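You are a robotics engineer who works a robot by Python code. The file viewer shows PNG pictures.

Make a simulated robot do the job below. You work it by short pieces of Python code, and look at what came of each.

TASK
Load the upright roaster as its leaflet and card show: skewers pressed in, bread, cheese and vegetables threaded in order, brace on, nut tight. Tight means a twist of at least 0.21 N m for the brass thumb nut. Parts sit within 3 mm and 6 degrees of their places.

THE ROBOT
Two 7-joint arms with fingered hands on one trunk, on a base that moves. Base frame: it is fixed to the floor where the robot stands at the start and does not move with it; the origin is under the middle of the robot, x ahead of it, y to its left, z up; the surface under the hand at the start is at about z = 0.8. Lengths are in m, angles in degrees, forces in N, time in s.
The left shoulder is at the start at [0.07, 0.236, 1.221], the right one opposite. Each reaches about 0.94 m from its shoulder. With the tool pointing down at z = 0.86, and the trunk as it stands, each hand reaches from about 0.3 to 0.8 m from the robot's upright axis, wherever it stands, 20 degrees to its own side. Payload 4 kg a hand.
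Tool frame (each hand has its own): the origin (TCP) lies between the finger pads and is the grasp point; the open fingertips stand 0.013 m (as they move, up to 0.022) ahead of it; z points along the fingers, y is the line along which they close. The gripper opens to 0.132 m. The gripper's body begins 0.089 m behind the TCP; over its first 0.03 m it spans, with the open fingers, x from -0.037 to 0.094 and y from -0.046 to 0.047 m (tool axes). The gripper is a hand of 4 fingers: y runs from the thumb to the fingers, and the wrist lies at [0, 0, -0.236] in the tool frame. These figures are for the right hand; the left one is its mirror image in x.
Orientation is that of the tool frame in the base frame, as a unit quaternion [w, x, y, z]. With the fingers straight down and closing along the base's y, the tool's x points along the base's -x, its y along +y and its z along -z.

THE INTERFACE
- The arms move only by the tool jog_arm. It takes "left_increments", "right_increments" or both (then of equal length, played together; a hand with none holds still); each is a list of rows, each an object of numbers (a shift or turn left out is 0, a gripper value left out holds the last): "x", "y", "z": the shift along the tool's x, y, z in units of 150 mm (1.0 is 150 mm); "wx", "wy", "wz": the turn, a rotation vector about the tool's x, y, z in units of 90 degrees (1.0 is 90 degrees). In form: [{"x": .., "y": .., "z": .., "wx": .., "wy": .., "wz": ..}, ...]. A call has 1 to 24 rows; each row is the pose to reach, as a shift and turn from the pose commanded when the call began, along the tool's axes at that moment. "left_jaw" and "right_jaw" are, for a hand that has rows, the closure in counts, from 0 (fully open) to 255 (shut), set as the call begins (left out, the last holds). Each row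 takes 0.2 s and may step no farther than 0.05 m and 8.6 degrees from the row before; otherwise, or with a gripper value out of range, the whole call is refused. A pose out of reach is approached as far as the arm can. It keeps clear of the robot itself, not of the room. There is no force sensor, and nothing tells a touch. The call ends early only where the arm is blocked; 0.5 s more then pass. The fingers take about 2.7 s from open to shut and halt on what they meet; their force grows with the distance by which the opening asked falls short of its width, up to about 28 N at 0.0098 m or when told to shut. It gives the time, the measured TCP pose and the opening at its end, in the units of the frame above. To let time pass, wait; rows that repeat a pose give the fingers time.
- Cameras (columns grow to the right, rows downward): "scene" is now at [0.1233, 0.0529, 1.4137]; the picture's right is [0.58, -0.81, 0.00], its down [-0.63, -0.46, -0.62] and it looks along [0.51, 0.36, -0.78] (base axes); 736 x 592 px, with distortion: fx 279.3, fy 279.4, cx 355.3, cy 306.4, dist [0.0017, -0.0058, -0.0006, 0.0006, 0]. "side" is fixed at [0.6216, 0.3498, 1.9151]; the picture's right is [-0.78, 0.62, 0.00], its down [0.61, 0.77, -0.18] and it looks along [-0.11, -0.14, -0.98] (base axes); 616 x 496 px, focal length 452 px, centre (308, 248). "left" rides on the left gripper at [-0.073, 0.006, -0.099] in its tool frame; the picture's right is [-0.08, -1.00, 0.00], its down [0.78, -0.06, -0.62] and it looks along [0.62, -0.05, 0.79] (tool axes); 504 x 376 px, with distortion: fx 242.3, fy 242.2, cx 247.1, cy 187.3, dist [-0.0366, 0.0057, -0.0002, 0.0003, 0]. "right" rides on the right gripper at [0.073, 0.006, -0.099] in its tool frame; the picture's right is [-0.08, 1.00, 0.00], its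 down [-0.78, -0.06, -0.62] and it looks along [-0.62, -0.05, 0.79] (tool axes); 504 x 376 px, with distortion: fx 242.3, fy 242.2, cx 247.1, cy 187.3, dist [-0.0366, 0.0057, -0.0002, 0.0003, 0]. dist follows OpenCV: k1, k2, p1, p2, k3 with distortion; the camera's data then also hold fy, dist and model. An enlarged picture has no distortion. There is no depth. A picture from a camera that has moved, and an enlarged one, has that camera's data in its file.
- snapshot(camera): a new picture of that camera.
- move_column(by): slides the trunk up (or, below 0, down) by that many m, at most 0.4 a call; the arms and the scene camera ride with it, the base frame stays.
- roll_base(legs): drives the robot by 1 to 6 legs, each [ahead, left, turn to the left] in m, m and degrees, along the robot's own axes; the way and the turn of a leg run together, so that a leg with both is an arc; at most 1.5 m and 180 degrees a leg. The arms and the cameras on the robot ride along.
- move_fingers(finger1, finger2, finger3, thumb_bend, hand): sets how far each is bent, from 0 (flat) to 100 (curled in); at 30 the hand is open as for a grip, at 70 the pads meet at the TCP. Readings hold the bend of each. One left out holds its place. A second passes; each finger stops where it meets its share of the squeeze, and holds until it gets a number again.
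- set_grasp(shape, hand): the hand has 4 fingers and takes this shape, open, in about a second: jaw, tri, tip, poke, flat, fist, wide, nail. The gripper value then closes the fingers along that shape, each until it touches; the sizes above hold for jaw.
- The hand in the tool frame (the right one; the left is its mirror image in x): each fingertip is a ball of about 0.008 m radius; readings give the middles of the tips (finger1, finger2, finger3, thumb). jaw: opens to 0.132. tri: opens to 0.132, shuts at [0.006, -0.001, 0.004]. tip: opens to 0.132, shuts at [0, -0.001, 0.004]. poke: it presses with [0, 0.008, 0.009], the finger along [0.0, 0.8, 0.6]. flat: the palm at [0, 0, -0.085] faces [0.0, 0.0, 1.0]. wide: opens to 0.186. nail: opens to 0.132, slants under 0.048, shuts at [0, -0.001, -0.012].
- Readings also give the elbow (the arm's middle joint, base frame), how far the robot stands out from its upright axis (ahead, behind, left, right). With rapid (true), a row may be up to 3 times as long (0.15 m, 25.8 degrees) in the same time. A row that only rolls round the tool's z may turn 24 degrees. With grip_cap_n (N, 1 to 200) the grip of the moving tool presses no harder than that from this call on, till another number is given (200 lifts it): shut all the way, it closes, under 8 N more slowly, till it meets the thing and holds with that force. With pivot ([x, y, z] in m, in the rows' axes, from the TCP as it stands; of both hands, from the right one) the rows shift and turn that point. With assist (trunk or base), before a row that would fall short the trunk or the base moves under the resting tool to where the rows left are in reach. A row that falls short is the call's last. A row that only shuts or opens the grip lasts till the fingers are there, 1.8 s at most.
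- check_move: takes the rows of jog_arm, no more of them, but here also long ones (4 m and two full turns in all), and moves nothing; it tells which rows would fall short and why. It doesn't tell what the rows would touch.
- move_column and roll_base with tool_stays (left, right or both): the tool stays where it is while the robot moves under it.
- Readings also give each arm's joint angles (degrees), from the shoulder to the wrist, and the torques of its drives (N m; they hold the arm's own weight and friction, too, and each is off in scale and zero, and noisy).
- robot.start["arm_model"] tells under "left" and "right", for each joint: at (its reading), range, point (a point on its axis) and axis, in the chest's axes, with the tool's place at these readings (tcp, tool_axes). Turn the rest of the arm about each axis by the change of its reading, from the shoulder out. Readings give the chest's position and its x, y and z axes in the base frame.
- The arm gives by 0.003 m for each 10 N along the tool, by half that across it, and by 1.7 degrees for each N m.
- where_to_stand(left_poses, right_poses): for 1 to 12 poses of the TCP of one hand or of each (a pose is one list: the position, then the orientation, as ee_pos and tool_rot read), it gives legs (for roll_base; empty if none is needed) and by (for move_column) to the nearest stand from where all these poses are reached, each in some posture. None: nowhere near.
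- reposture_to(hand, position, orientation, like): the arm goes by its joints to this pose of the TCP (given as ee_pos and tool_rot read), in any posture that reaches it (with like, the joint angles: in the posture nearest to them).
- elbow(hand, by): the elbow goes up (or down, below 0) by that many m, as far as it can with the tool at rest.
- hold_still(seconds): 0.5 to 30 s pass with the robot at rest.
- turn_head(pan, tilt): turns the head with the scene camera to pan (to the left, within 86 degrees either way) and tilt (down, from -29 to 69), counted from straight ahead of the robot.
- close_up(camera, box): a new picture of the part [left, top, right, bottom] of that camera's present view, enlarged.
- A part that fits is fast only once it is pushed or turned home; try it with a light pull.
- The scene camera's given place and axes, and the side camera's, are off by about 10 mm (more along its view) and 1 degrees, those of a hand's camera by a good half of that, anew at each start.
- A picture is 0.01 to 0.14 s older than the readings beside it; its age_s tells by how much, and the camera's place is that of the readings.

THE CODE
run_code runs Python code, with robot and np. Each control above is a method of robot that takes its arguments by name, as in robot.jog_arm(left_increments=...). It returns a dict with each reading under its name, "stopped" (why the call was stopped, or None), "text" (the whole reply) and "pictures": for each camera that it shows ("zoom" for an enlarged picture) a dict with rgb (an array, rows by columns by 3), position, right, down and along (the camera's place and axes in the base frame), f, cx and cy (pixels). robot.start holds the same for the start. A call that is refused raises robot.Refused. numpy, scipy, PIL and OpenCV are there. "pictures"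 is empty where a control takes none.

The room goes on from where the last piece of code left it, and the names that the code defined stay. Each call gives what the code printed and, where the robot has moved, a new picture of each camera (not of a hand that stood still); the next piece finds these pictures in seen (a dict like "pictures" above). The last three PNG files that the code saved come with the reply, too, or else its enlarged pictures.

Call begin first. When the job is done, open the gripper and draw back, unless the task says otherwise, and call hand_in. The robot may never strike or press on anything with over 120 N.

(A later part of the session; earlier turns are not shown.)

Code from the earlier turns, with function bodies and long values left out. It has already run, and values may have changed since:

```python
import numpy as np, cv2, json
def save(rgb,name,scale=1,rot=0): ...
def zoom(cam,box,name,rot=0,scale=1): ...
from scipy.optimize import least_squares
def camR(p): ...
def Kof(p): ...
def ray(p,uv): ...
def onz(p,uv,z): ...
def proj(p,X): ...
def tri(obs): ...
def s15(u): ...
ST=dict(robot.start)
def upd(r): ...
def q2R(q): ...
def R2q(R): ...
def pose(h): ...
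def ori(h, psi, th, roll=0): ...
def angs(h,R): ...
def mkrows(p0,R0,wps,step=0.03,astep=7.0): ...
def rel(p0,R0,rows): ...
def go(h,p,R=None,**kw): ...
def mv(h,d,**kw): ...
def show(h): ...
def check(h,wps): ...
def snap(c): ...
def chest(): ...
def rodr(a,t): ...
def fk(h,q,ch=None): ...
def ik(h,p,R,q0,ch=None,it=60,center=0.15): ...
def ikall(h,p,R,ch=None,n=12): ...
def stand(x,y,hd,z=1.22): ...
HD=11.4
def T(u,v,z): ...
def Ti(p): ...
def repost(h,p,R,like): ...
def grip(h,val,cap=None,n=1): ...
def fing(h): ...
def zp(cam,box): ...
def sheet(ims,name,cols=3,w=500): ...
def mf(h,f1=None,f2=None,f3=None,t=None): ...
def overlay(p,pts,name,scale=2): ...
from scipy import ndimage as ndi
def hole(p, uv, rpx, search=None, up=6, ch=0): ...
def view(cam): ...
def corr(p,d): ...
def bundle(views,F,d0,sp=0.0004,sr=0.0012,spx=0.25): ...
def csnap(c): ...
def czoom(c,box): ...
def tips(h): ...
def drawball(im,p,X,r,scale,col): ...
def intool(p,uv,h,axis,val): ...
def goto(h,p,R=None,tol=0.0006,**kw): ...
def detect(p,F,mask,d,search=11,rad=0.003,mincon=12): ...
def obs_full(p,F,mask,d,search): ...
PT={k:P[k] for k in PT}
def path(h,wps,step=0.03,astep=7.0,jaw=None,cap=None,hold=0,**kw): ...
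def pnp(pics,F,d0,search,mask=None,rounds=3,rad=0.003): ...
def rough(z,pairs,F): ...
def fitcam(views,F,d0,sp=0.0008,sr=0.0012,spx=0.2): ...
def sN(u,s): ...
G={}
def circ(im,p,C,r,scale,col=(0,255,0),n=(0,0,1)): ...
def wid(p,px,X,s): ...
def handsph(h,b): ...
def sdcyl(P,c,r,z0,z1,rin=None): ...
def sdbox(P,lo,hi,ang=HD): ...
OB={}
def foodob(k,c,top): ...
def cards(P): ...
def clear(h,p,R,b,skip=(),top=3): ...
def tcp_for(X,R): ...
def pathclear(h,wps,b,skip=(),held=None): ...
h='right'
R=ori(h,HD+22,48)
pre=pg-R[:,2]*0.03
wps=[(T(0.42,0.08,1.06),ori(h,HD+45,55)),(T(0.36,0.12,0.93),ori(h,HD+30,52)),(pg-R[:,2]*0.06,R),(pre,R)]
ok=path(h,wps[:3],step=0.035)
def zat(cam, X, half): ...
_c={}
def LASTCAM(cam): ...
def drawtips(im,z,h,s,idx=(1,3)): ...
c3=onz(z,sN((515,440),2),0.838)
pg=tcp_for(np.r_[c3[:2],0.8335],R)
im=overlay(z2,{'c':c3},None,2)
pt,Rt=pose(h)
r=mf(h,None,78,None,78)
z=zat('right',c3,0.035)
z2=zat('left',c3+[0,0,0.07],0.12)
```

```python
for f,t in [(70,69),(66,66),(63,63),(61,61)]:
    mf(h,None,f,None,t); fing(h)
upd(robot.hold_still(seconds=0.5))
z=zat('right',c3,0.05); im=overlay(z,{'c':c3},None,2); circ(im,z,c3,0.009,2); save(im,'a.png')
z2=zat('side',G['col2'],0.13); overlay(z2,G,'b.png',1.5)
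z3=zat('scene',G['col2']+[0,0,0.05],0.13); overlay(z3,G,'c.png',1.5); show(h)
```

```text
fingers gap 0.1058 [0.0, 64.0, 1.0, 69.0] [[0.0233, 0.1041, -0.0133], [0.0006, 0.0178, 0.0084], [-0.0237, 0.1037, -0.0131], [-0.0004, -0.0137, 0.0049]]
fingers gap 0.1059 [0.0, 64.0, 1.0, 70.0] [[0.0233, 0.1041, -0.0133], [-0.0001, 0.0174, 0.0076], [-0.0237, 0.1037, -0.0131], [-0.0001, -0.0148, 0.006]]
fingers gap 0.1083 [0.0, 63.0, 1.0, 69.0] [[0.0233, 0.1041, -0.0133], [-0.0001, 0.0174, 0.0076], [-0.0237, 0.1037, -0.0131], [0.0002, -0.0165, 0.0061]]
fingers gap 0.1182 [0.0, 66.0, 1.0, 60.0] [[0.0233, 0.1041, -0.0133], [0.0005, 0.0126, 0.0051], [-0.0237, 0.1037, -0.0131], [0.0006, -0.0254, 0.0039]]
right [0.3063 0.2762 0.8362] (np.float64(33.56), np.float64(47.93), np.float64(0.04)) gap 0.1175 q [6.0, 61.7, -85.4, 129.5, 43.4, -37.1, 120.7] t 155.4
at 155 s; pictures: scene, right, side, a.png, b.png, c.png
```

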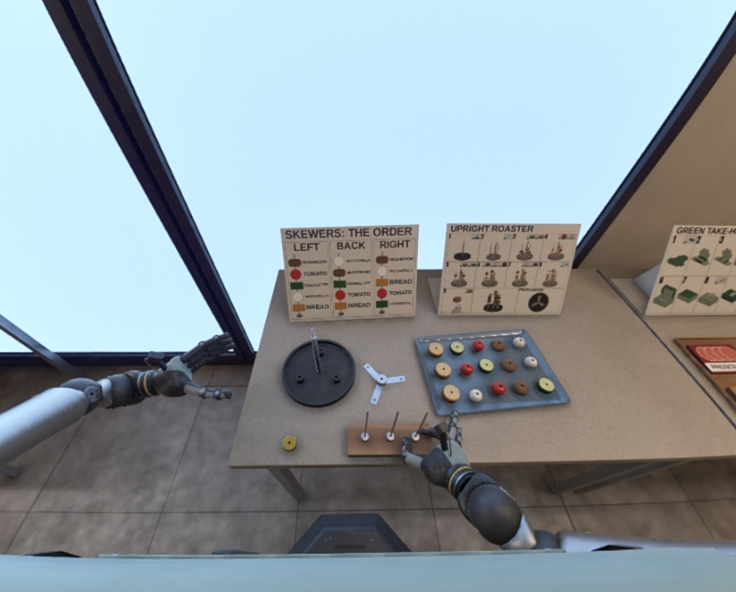

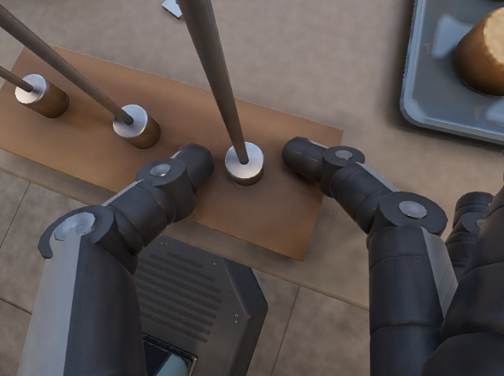

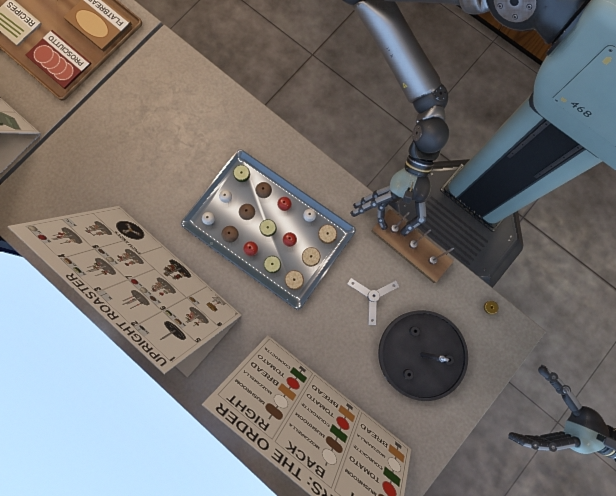

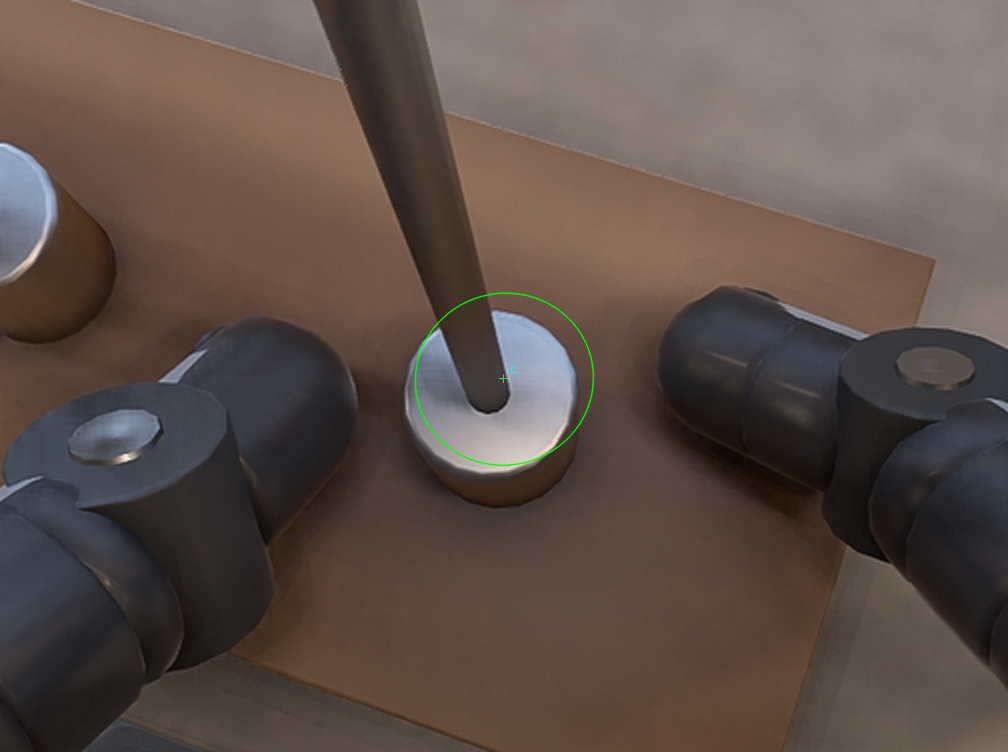

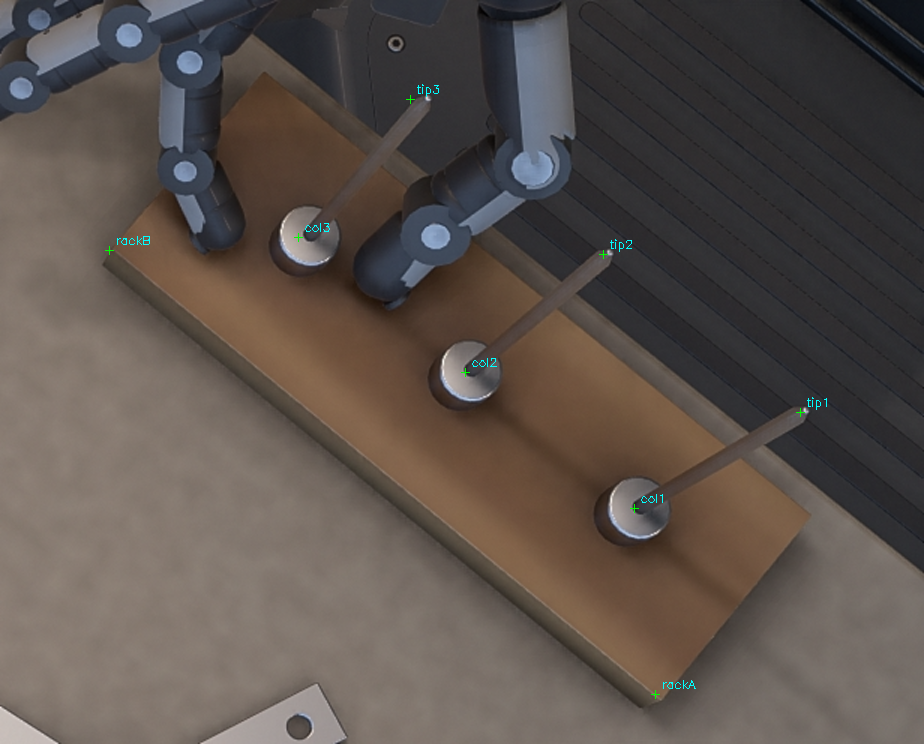

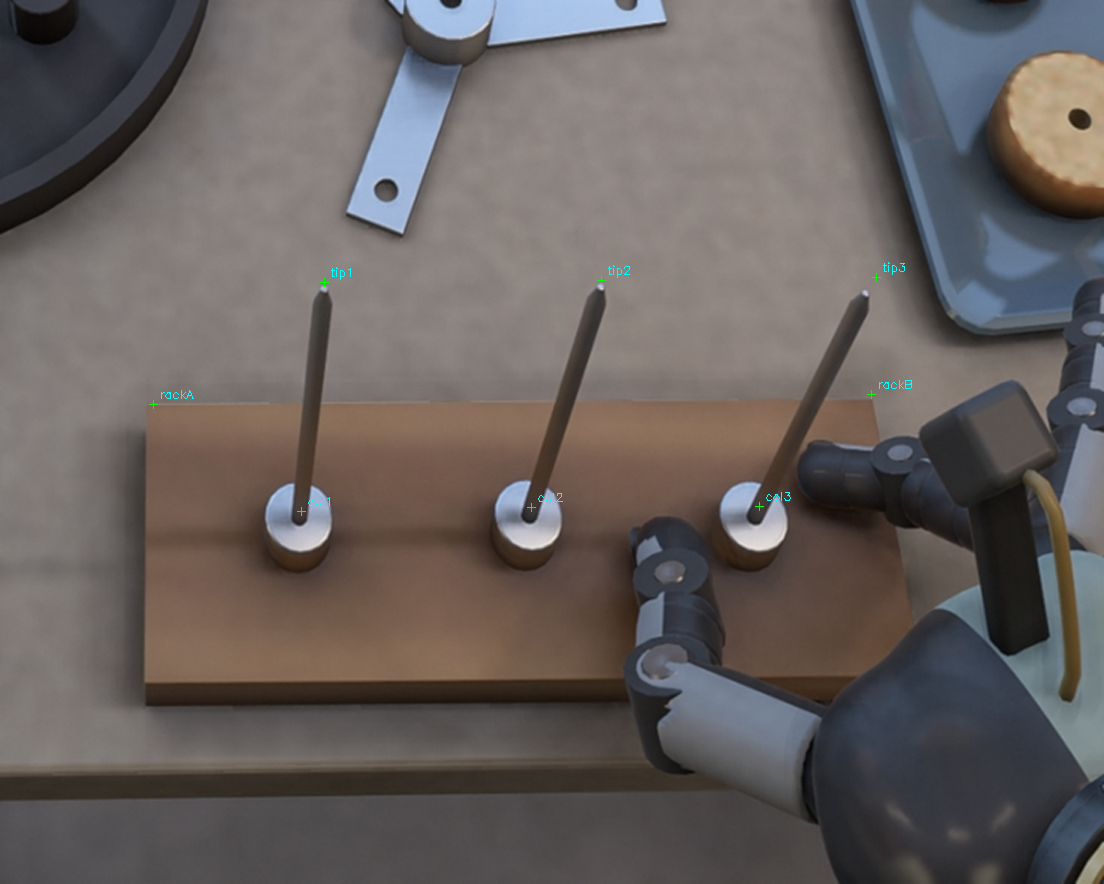

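```python
go(h,pg-R[:,2]*0.07+[0,0,0.02],R,step=0.02); go(h,T(0.27,0.14,0.93),R)
upd(robot.set_grasp(shape='tip',hand=h)); upd(robot.hold_still(seconds=1.0)); fing(h)
for v,cap in [(170,None),(195,None),(215,None),(235,None),(255,8),(255,15),(255,200),(190,None)]:
    grip(h,v,cap,n=1); t=ST['time_s']; upd(robot.hold_still(seconds=1.0)); print(v,cap,end=' '); fing(h)
```

```text
!! ['right hand out of reach, approached as far as the arm can: row 1 (row 1: joint 4 at its end (1 is at the shoulder); short by 0.02 m and 0.0 degrees)']
tip gap 0.1321 [1.0, 30.0, 2.0, 30.0] [[0.0225, 0.1036, -0.0121], [0.0001, 0.0746, 0.0056], [-0.0235, 0.1011, -0.0112], [0.0003, -0.0766, 0.0041]]
170 None tip gap 0.0435 [1.0, 57.0, 3.0, 57.0] [[0.0225, 0.1036, -0.0121], [0.0, 0.0294, 0.0051], [-0.0234, 0.0992, -0.0094], [-0.0001, -0.032, 0.0044]]
195 None tip gap 0.0316 [2.0, 61.0, 1.0, 61.0] [[0.0234, 0.101, -0.0109], [-0.0005, 0.0233, 0.0051], [-0.0238, 0.1028, -0.0127], [-0.0002, -0.0247, 0.0019]]
215 None tip gap 0.0215 [1.0, 64.0, 2.0, 63.0] [[0.0231, 0.1026, -0.0121], [0.0001, 0.0176, 0.0056], [-0.0233, 0.1013, -0.0114], [0.0008, -0.0196, 0.0025]]
235 None tip gap 0.0117 [2.0, 67.0, 1.0, 66.0] [[0.0225, 0.1021, -0.0123], [-0.0004, 0.0134, 0.0046], [-0.0224, 0.1034, -0.0121], [-0.0001, -0.0148, 0.0026]]
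255 8 tip gap 0.0 [23.0, 71.0, 17.0, 70.0] [[0.0222, 0.0809, 0.0022], [0.0, 0.0044, 0.0047], [-0.0231, 0.0866, 0.0001], [0.0005, -0.0069, 0.003]]
255 15 tip gap 0.0 [26.0, 71.0, 27.0, 70.0] [[0.0232, 0.0782, 0.0037], [0.0, 0.0044, 0.0047], [-0.0231, 0.078, 0.0038], [0.0005, -0.0069, 0.003]]
255 200 tip gap 0.0 [27.0, 71.0, 27.0, 72.0] [[0.022, 0.0784, 0.0035], [-0.0003, 0.0055, 0.0045], [-0.0231, 0.078, 0.0038], [-0.0007, -0.006, 0.0021]]
190 None tip gap 0.0353 [2.0, 60.0, 1.0, 59.0] [[0.023, 0.1005, -0.01], [-0.0002, 0.0249, 0.0049], [-0.0227, 0.1012, -0.0108], [-0.0004, -0.0266, 0.0031]]
at 178 s; pictures: scene, right, left, side
```

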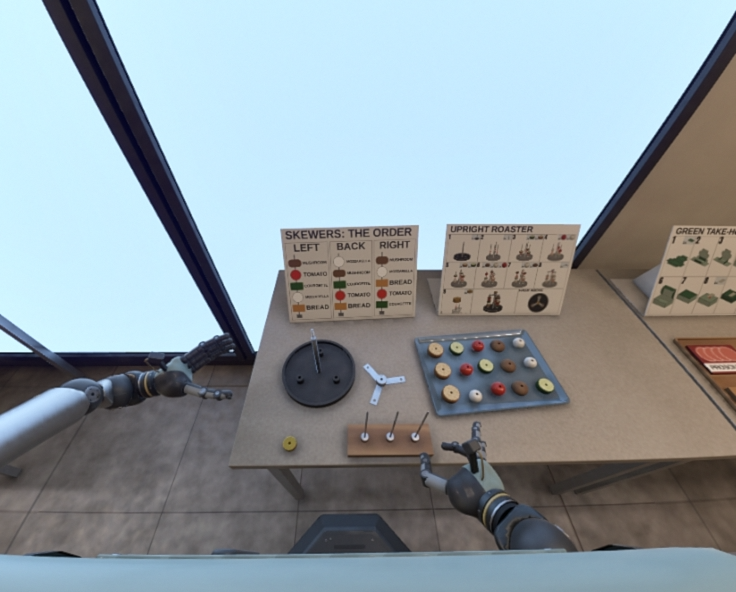

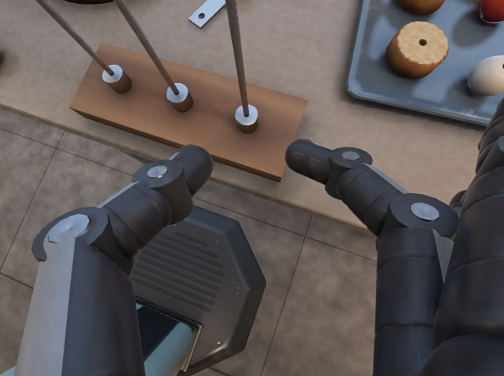

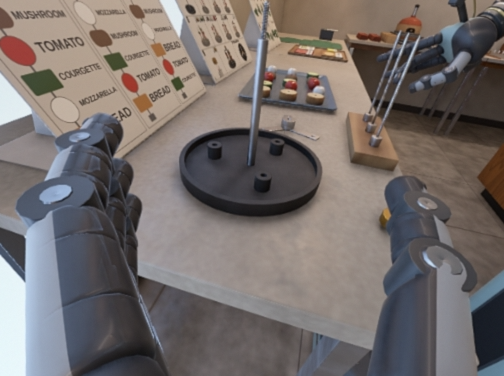

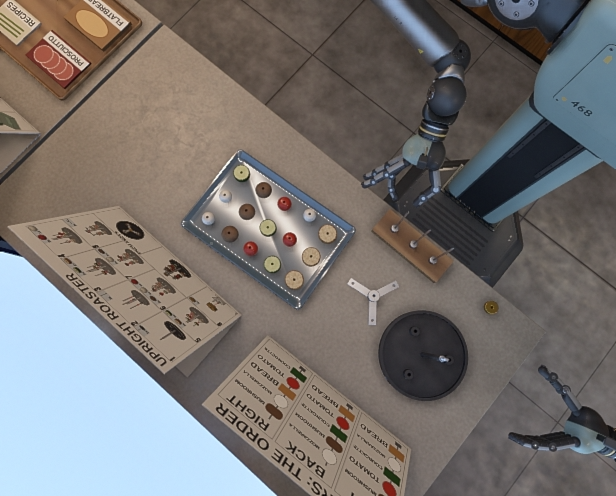

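```python
PINCH=np.array([0,-0.0008,0.004])
def edgefit(z,C0,r,ztop,arc=None,w=0.0016,n=(0,0,1),fitr=True,pol=None,ch=None,pct=70):
    # fit a horizontal circle (centre xy at height ztop) to the strongest radial edges
    img=np.asarray(z['rgb']).astype(np.float32); img=np.stack([ndi.gaussian_filter(img[...,c],0.8) for c in range(3)],-1)
    C=np.r_[C0[:2],ztop]
    for it in range(3):
        an=np.linspace(0,2*np.pi,72,endpoint=False) if arc is None else arc; P=[];Wt=[]
        for a in an:
            dr=np.array([np.cos(a),np.sin(a),0]); rr=np.linspace(r-w,r+w,41); uv=proj(z,C+np.outer(rr,dr))
            if uv.min()<1 or uv[:,0].max()>img.shape[1]-2 or uv[:,1].max()>img.shape[0]-2: continue
            pr=np.stack([ndi.map_coordinates(img[...,c],[uv[:,1],uv[:,0]],order=1) for c in range(3)],1); g=np.gradient(pr,axis=0)
            g=np.linalg.norm(g,axis=1) if pol is None else pol*g.sum(1)
            k=g[1:-1].argmax()+1; P.append(C+rr[k]*dr); Wt.append(g[k])
        P=np.array(P); Wt=np.array(Wt); m=Wt>=np.percentile(Wt,100-pct)
        s=least_squares(lambda x: (np.hypot(P[m,0]-x[0],P[m,1]-x[1])-(x[2] if fitr else r))/0.00015,[C[0],C[1],r],loss='cauchy',x_scale=0.001)
        C=np.r_[s.x[:2],ztop]; r=s.x[2] if fitr else r; w=max(w*0.6,0.0007)
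    return C,r,float(np.median(np.abs(s.fun))*0.15)
pg=tcp_for(np.r_[c3[:2],0.8335],R)
go(h,pg-R[:,2]*0.06,R,step=0.02); goto(h,pg-R[:,2]*0.02,R,step=0.015)
z=zat('right',c3,0.035); c3,rr,e=edgefit(z,c3,0.0085,0.838,w=0.003,pol=-1); print(Ti(c3),rr,e)
im=overlay(z,{'c':c3},None,2); circ(im,z,c3,rr,2); drawtips(im,z,h,2); save(im,'a.png')
```

```text
[0.3558 0.2138 0.838 ] 0.008503512484193981 0.09721741704687027
at 181 s; pictures: scene, right, side, a.png
```

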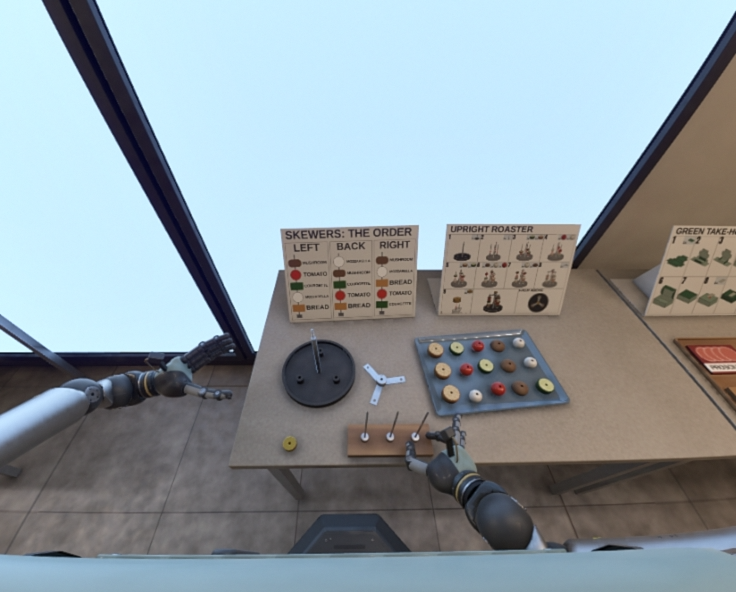

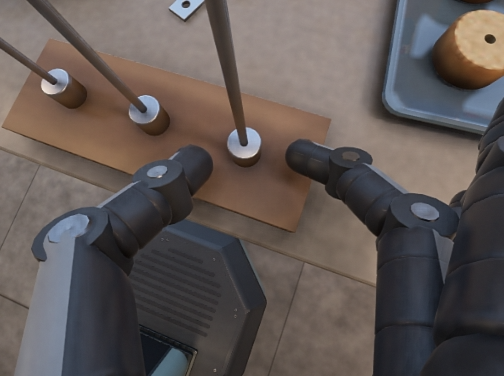

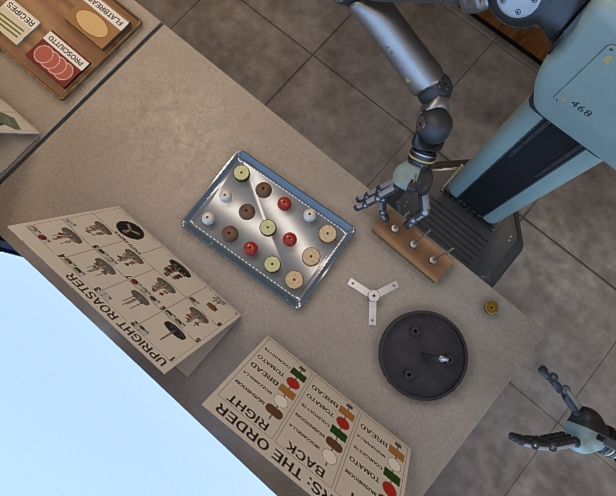

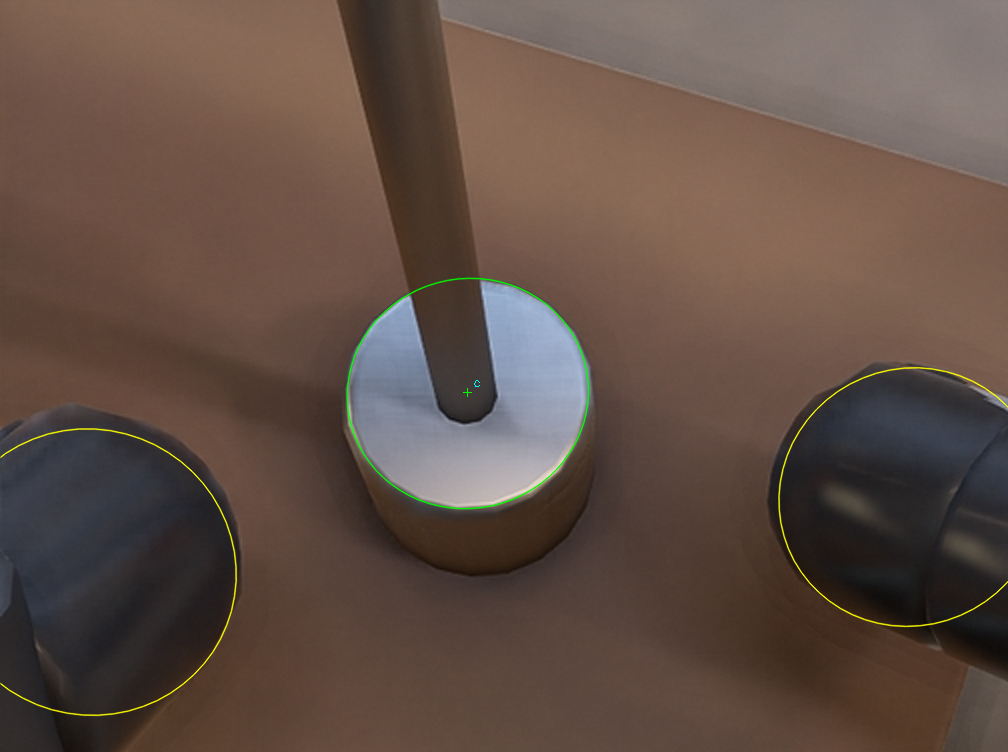

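```python
pg=tcp_for(np.r_[c3[:2],0.833],R)
go(h,pg+[0,0,0.003],R,step=0.01); go(h,pg,R,step=0.005); print('err',(pose(h)[0]-pg)*1e3)
grip(h,208); 
z=zat('right',c3,0.035); cc,rr,e=edgefit(z,c3,0.0085,0.838,w=0.002,pol=-1); pt,Rt=pose(h); dd=cc-(pt+Rt@PINCH); print('collar - pinch',dd*1e3,rr,e)
if np.hypot(*dd[:2])>0.0005: mv(h,[dd[0],dd[1],0])
grip(h,255,cap=7); upd(robot.hold_still(seconds=1.0)); fing(h); show(h)
z=zat('right',c3,0.05); save(z['rgb'],'a.png',2)
z2=zat('left',c3+[0,0,0.07],0.12); save(z2['rgb'],'b.png',2)
```

```text
err [-0.6177  0.2173 -0.0765]
collar - pinch [0.548  0.9507 5.3894] 0.008489850977355322 0.07403215025851215
tip gap 0.0147 [15.0, 66.0, 14.0, 66.0] [[0.0233, 0.0901, -0.0018], [-0.0004, 0.0144, 0.0059], [-0.0227, 0.09, -0.0036], [0.0005, -0.0154, 0.0044]]
right [0.3049 0.2764 0.8355] (np.float64(33.45), np.float64(47.79), np.float64(-0.05)) gap 0.0147 q [17.1, 61.3, -99.0, 129.0, 48.7, -38.3, 122.3] t 186.3
at 186 s; pictures: scene, right, side, a.png, b.png
```

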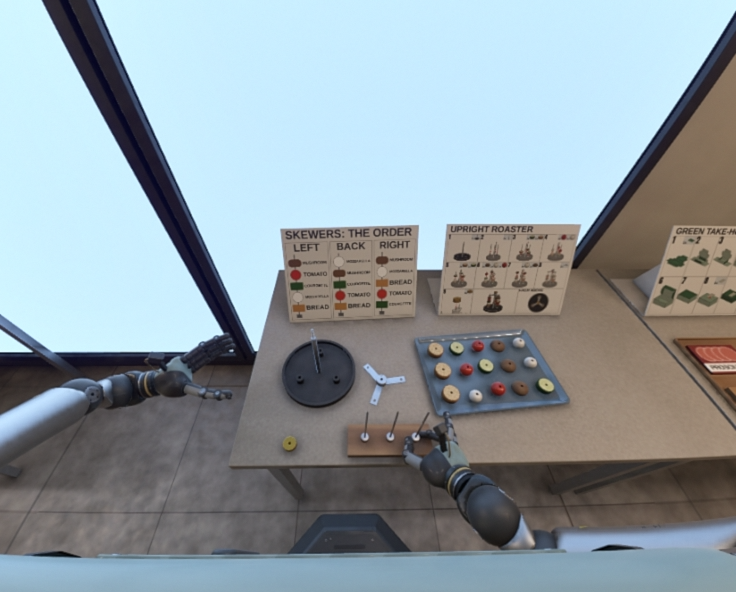

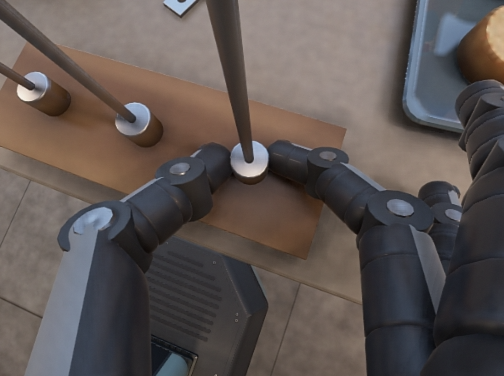

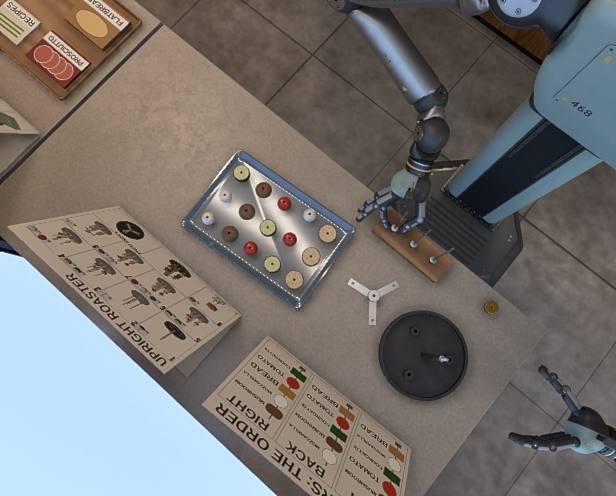

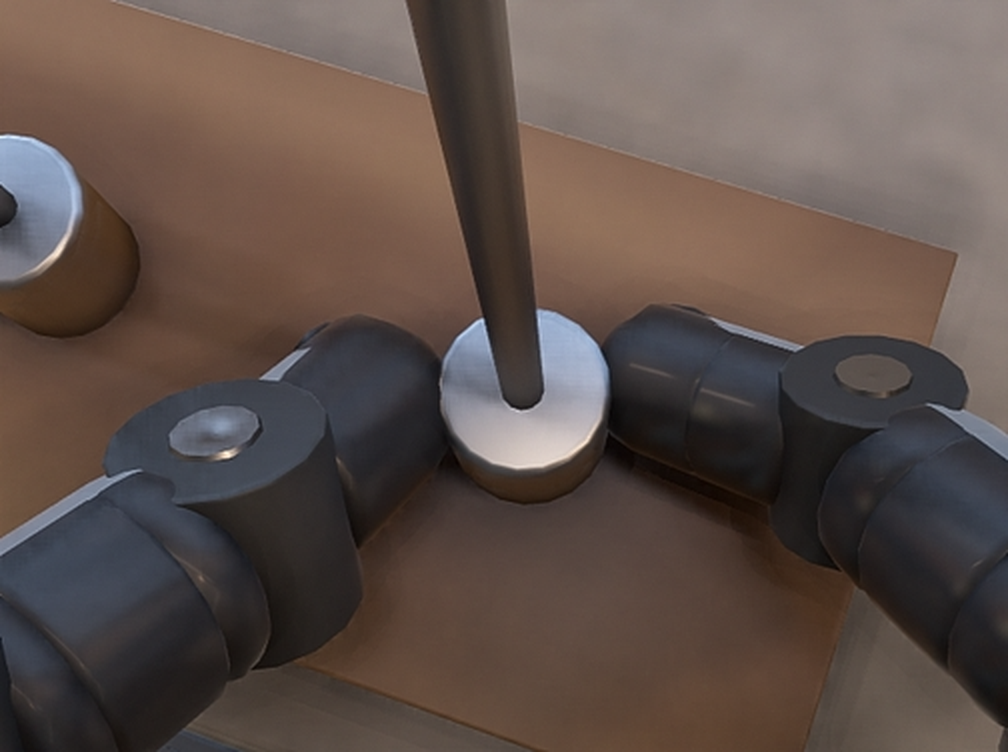

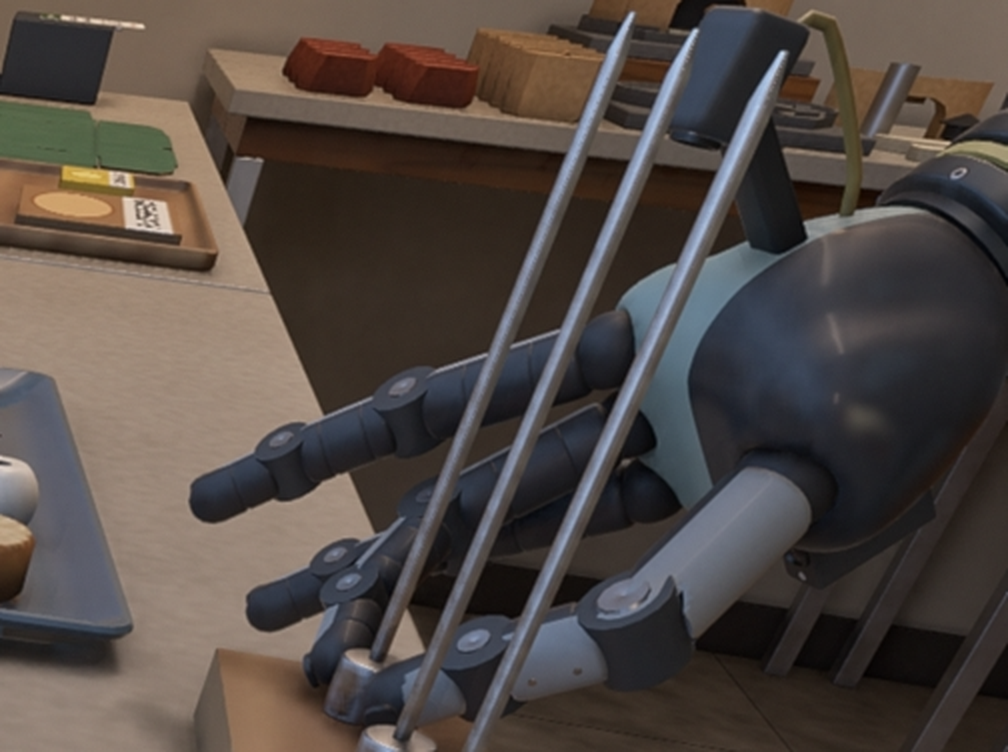

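```python
grip(h,240,cap=12); upd(robot.hold_still(seconds=0.6)); fing(h)
mv(h,[0,0,0.012],step=0.004); 
z2=zat('left',c3+[0,0,0.0],0.03); save(z2['rgb'],'a.png',1.5)
mv(h,[0,0,0.035],step=0.006); fing(h); show(h)
z2=zat('left',c3+[0,0,0.10],0.14); save(z2['rgb'],'b.png',2)
z=zat('right',c3+[0,0,0.047],0.05); save(z['rgb'],'c.png',2)
```

```text
tip gap 0.0144 [24.0, 66.0, 23.0, 66.0] [[0.0235, 0.081, 0.0026], [-0.0004, 0.0144, 0.0059], [-0.0228, 0.0805, 0.0021], [-0.0001, -0.0166, 0.003]]
tip gap 0.0144 [24.0, 66.0, 23.0, 66.0] [[0.0235, 0.081, 0.0026], [-0.0004, 0.0144, 0.0059], [-0.0228, 0.0805, 0.0021], [-0.0001, -0.0166, 0.003]]
right [0.3054 0.2783 0.8827] (np.float64(33.52), np.float64(48.14), np.float64(0.21)) gap 0.0144 q [18.5, 64.0, -99.6, 137.3, 51.9, -42.0, 117.0] t 190.4
at 190 s; pictures: scene, right, side, a.png, b.png, c.png
```

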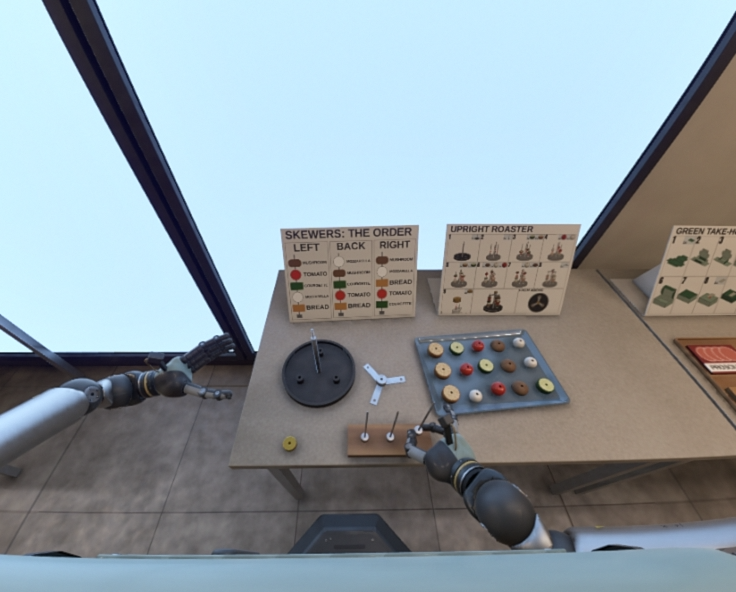

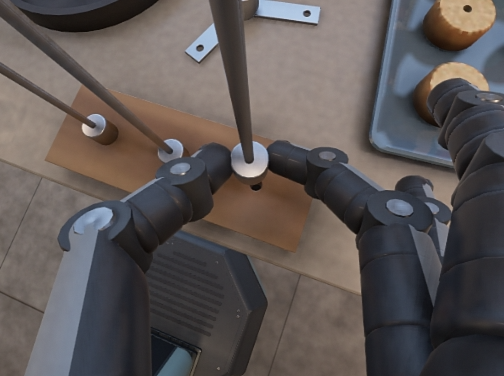

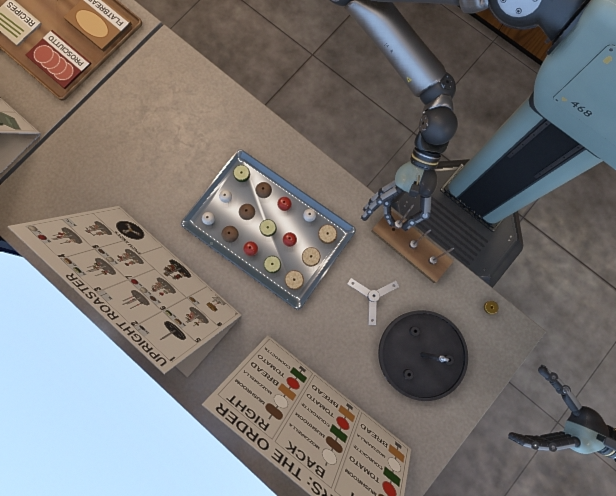

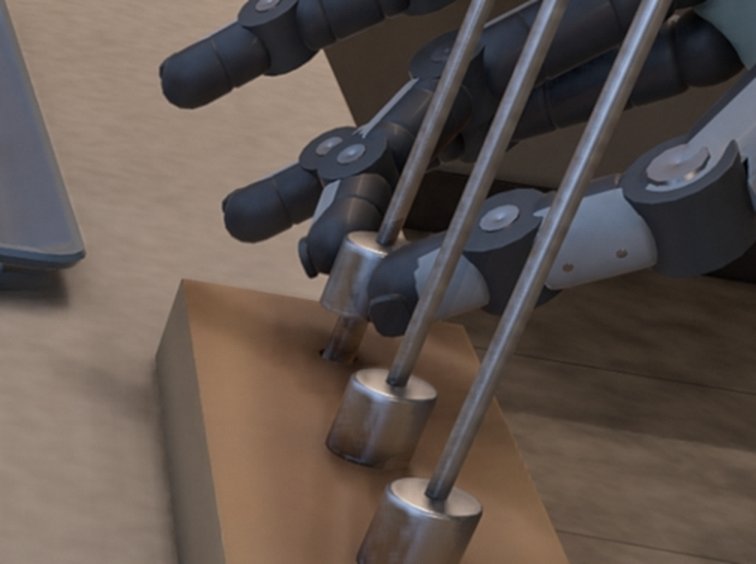

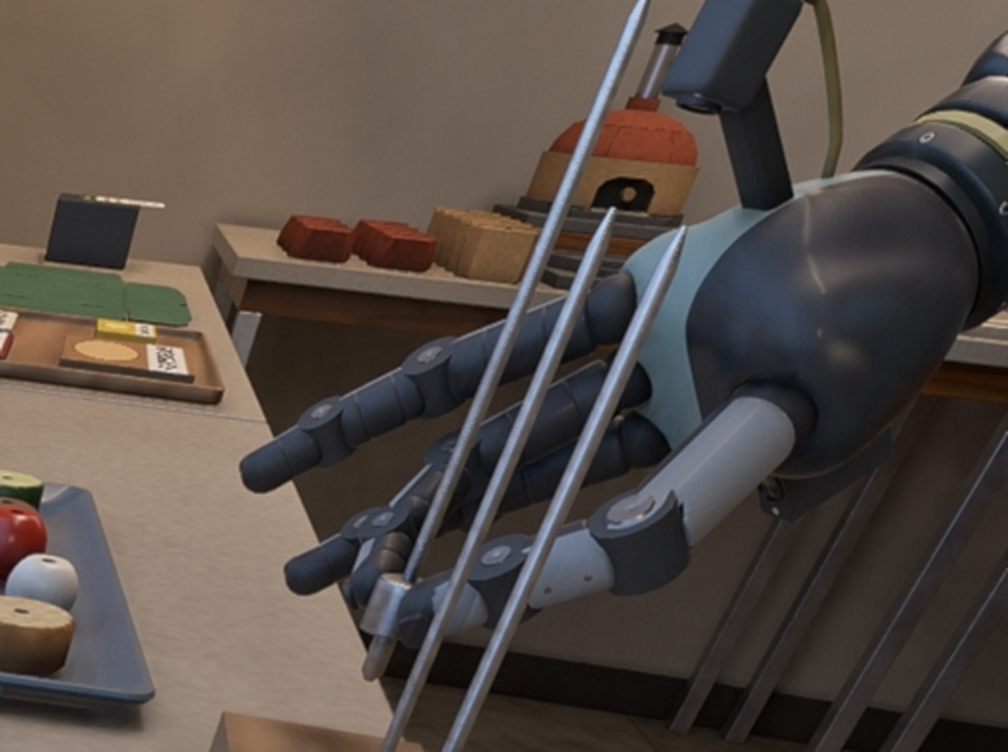

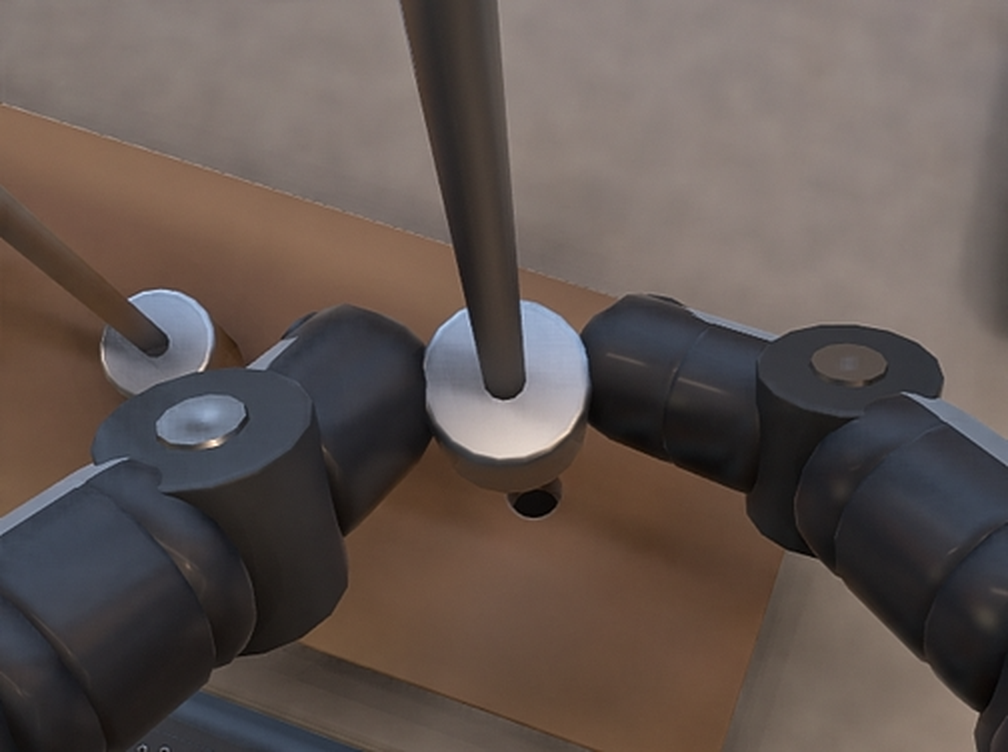

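```python
OB.pop('sk3')
bh=(27,66,27,66)
def heldskewer(h):
    pt,Rt=pose(h); up=Rt.T@np.array([0,0,1.]); return np.array([list(PINCH+up*s)+[0.0085 if -0.012<s<0.006 else 0.004] for s in np.arange(-0.028,0.158,0.008)])
HS=heldskewer(h)
for a in (95,100,105,110):
    R=ori(h,HD+a,48); print(a,clear(h,tcp_for(np.r_[PT['sockB'][:2],0.839],R),R,bh,['sockB']))
RB=ori(h,HD+100,48); pB=tcp_for(np.r_[PT['sockB'][:2],0.839],RB)
wps=[(T(0.44,0.17,0.91),ori(h,HD+40,48)),(T(0.58,0.28,0.91),ori(h,HD+85,48)),(pB+[0,0,0.04]+T(0.005,-0.028,0),RB)]
c,e=pathclear(h,wps,bh,held=HS); print(check(h,wps))
if c>8: path(h,wps,step=0.02,astep=5); show(h); fing(h)
```

```text
95 [(13.8, 'post', 'th_1'), (14.4, 'table', 'f3_2'), (17.8, 'rim', 'f2_2')]
100 [(14.4, 'table', 'f3_2'), (16.5, 'post', 'th_1'), (17.8, 'rim', 'f2_2')]
105 [(14.4, 'table', 'f3_2'), (17.7, 'rim', 'f2_2'), (19.2, 'post', 'th_1')]
110 [(14.4, 'table', 'f3_2'), (17.8, 'rim', 'f2_2'), (22.0, 'floor', 'th_2')]
clear [(24.9, 'sockB', 'held', 42), (28.0, 'sk2', 'th_1', 0), (28.8, 'rack', 'held', 0), (35.5, 'rim', 'held', 39)] ikerr 0.0 margin 7 elbow z 1.172
every row is in reach
right fingertips at the last pose, as now bent (base frame): [[0.585, 0.58, 0.898], [0.529, 0.543, 0.879], [0.597, 0.551, 0.863], [0.5, 0.531, 0.88]]
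right [0.5166 0.5356 0.8812] (np.float64(111.16), np.float64(48.01), np.float64(0.15)) gap 0.014 q [70.4, 14.7, -96.3, 52.8, -45.0, 33.8, 123.0] t 196.3
tip gap 0.014 [25.0, 66.0, 24.0, 66.0] [[0.0233, 0.0794, 0.0027], [-0.0002, 0.0144, 0.0046], [-0.0231, 0.0802, 0.0032], [-0.0001, -0.0166, 0.003]]
at 196 s; pictures: scene, right, left, side
```

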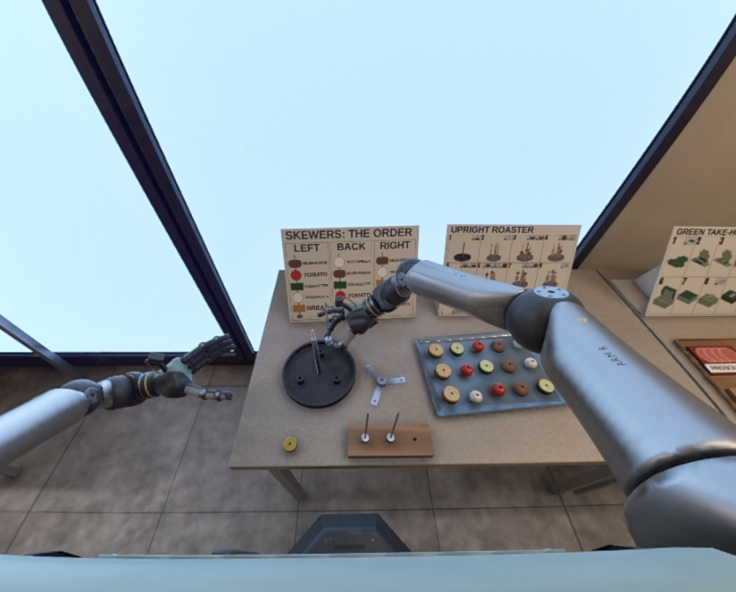

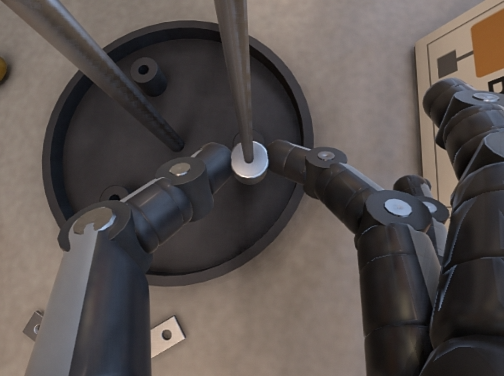

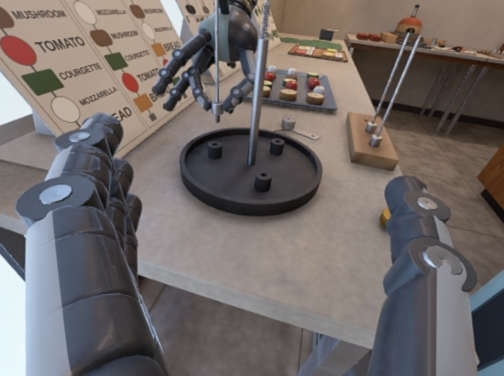

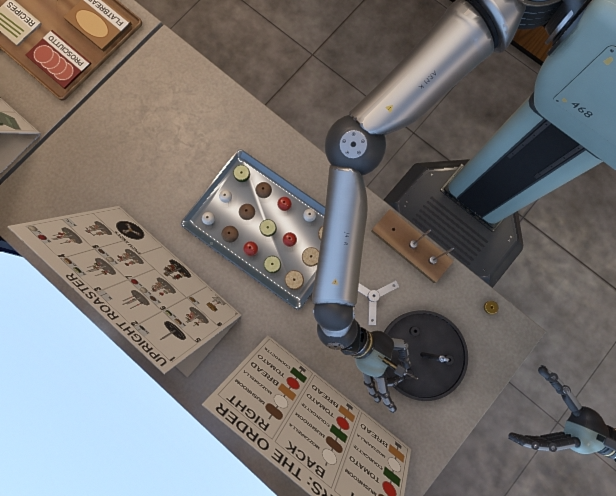

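```python
grip(h,243,cap=24); upd(robot.hold_still(seconds=0.6)); fing(h)
goto(h,pB+[0,0,0.03],RB,step=0.01); show(h)
def rodfit(z,A,B,r,search=0.006,n=14):
    # returns image points on the axis of a rod of radius r running about from A to B
    img=np.asarray(z['rgb']).astype(np.float32); img=np.stack([ndi.gaussian_filter(img[...,c],0.7) for c in range(3)],-1); H,W=img.shape[:2]
    a,b=proj(z,A),proj(z,B); t=(b-a)/np.linalg.norm(b-a); nn=np.array([-t[1],t[0]]); rows=[];cs=[];ss=[]
    offs=np.linspace(-search,search,int(2*search/0.00005)+1)
    for s in np.linspace(0,1,n):
        X=A+(B-A)*s; u=proj(z,X); v=X-z['position']; ax=(B-A)/np.linalg.norm(B-A); lat=np.cross(ax,v); lat/=np.linalg.norm(lat)
        k=((proj(z,X+lat*0.001)-u)@nn)/0.001
        if not(3<u[0]<W-3 and 3<u[1]<H-3): continue
        o=np.arange(-search-r-0.001,search+r+0.001,0.00005); g=0
        for dt in(-2,0,2):
            uv=u+t*dt+np.outer(o*k,nn); g=g+np.stack([ndi.map_coordinates(img[...,c],[uv[:,1],uv[:,0]],order=1,mode='nearest') for c in range(3)],1)
        g=np.linalg.norm(np.gradient(ndi.gaussian_filter1d(g,1.5,axis=0),axis=0),axis=1); g=np.sqrt(g)
        rows.append(np.interp(offs-r,o,g)*np.interp(offs+r,o,g)); cs.append((X,lat)); ss.append(s)
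    rows=np.array(rows); rows=np.sqrt(rows); ss=np.array(ss); best=(-1,0,0); oo=offs[::2]
    for o0 in oo:
        idx=np.clip(np.round((o0+np.outer(oo-o0,ss)+search)/0.00005).astype(int),0,len(offs)-1)
        sc=rows[np.arange(len(ss))[None,:],idx].sum(1); j=sc.argmax()
        if sc[j]>best[0]: best=(sc[j],o0,oo[j])
    lat=cs[len(cs)//2][1]
    return A+lat*best[1],B+lat*best[2],lat
def line2(fits,z0,z1):
    out=[]
    for zz in(z0,z1):
        M=[];b=[]
        for z,(A,B,lat) in fits:
            n=np.cross(A-z['position'],B-z['position']); n/=np.linalg.norm(n); M.append(n[:2]); b.append(n@z['position']-n[2]*zz)
        out.append(np.r_[np.linalg.lstsq(np.array(M),np.array(b),rcond=None)[0],zz])
    return out
def seg(im,z,A,B,s,col=(0,255,0)):
    u=(proj(z,np.array([A,B]))+.5)*s-.5; cv2.line(im,tuple(np.round(u[0]*8).astype(int)),tuple(np.round(u[1]*8).astype(int)),col,1,cv2.LINE_AA,3)
pt,Rt=pose(h); X=pt+Rt@PINCH; UP=np.array([0,0,1.]); fits=[]; ims=[]
for cam,half in (('left',0.11),('scene',0.13),('right',0.08)):
    z=zat(cam,X+UP*(0.06 if cam!='right' else 0.02),half); f=rodfit(z,X+UP*0.015,X+UP*(0.14 if cam!='right' else 0.055),0.0021,0.01); fits.append((z,f)); im=overlay(z,{'s':PT['sockB']},None,1.5); seg(im,z,f[0],f[1],1.5); ims.append(im)
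for pair in ((0,1),(0,2),(1,2)):
    a,b=line2([fits[i] for i in pair],X[2],X[2]+0.15); print(pair,(a-X)*1e3,np.degrees((b-a)[:2]/0.15))
sheet(ims,'a.png',2,750)
z=zat('left',X-UP*0.02,0.03); overlay(z,{'s':PT['sockB'],'x':X},'b.png',2); z=zat('right',X-UP*0.02,0.03); overlay(z,{'s':PT['sockB'],'x':X+UP*0.005},'c.png',2);
```

```text
tip gap 0.0141 [27.0, 67.0, 26.0, 66.0] [[0.0232, 0.0773, 0.0042], [-0.0002, 0.0144, 0.0046], [-0.0232, 0.0782, 0.0026], [-0.0001, -0.0166, 0.003]]
right [0.5079 0.5614 0.872 ] (np.float64(111.31), np.float64(47.79), np.float64(0.36)) gap 0.0141 q [69.3, 11.1, -96.1, 50.2, -44.4, 32.4, 123.2] t 200.8
(0, 1) [ 0.1931 -0.0679  0.    ] [ 0.2735 -0.5825]
(0, 2) [ 2.0221 -2.8475  0.    ] [ 2.9087 -4.5874]
(1, 2) [0.5749 0.0767 0.    ] [ 0.8235 -0.3741]
at 201 s; pictures: scene, right, side, a.png, b.png, c.png
```

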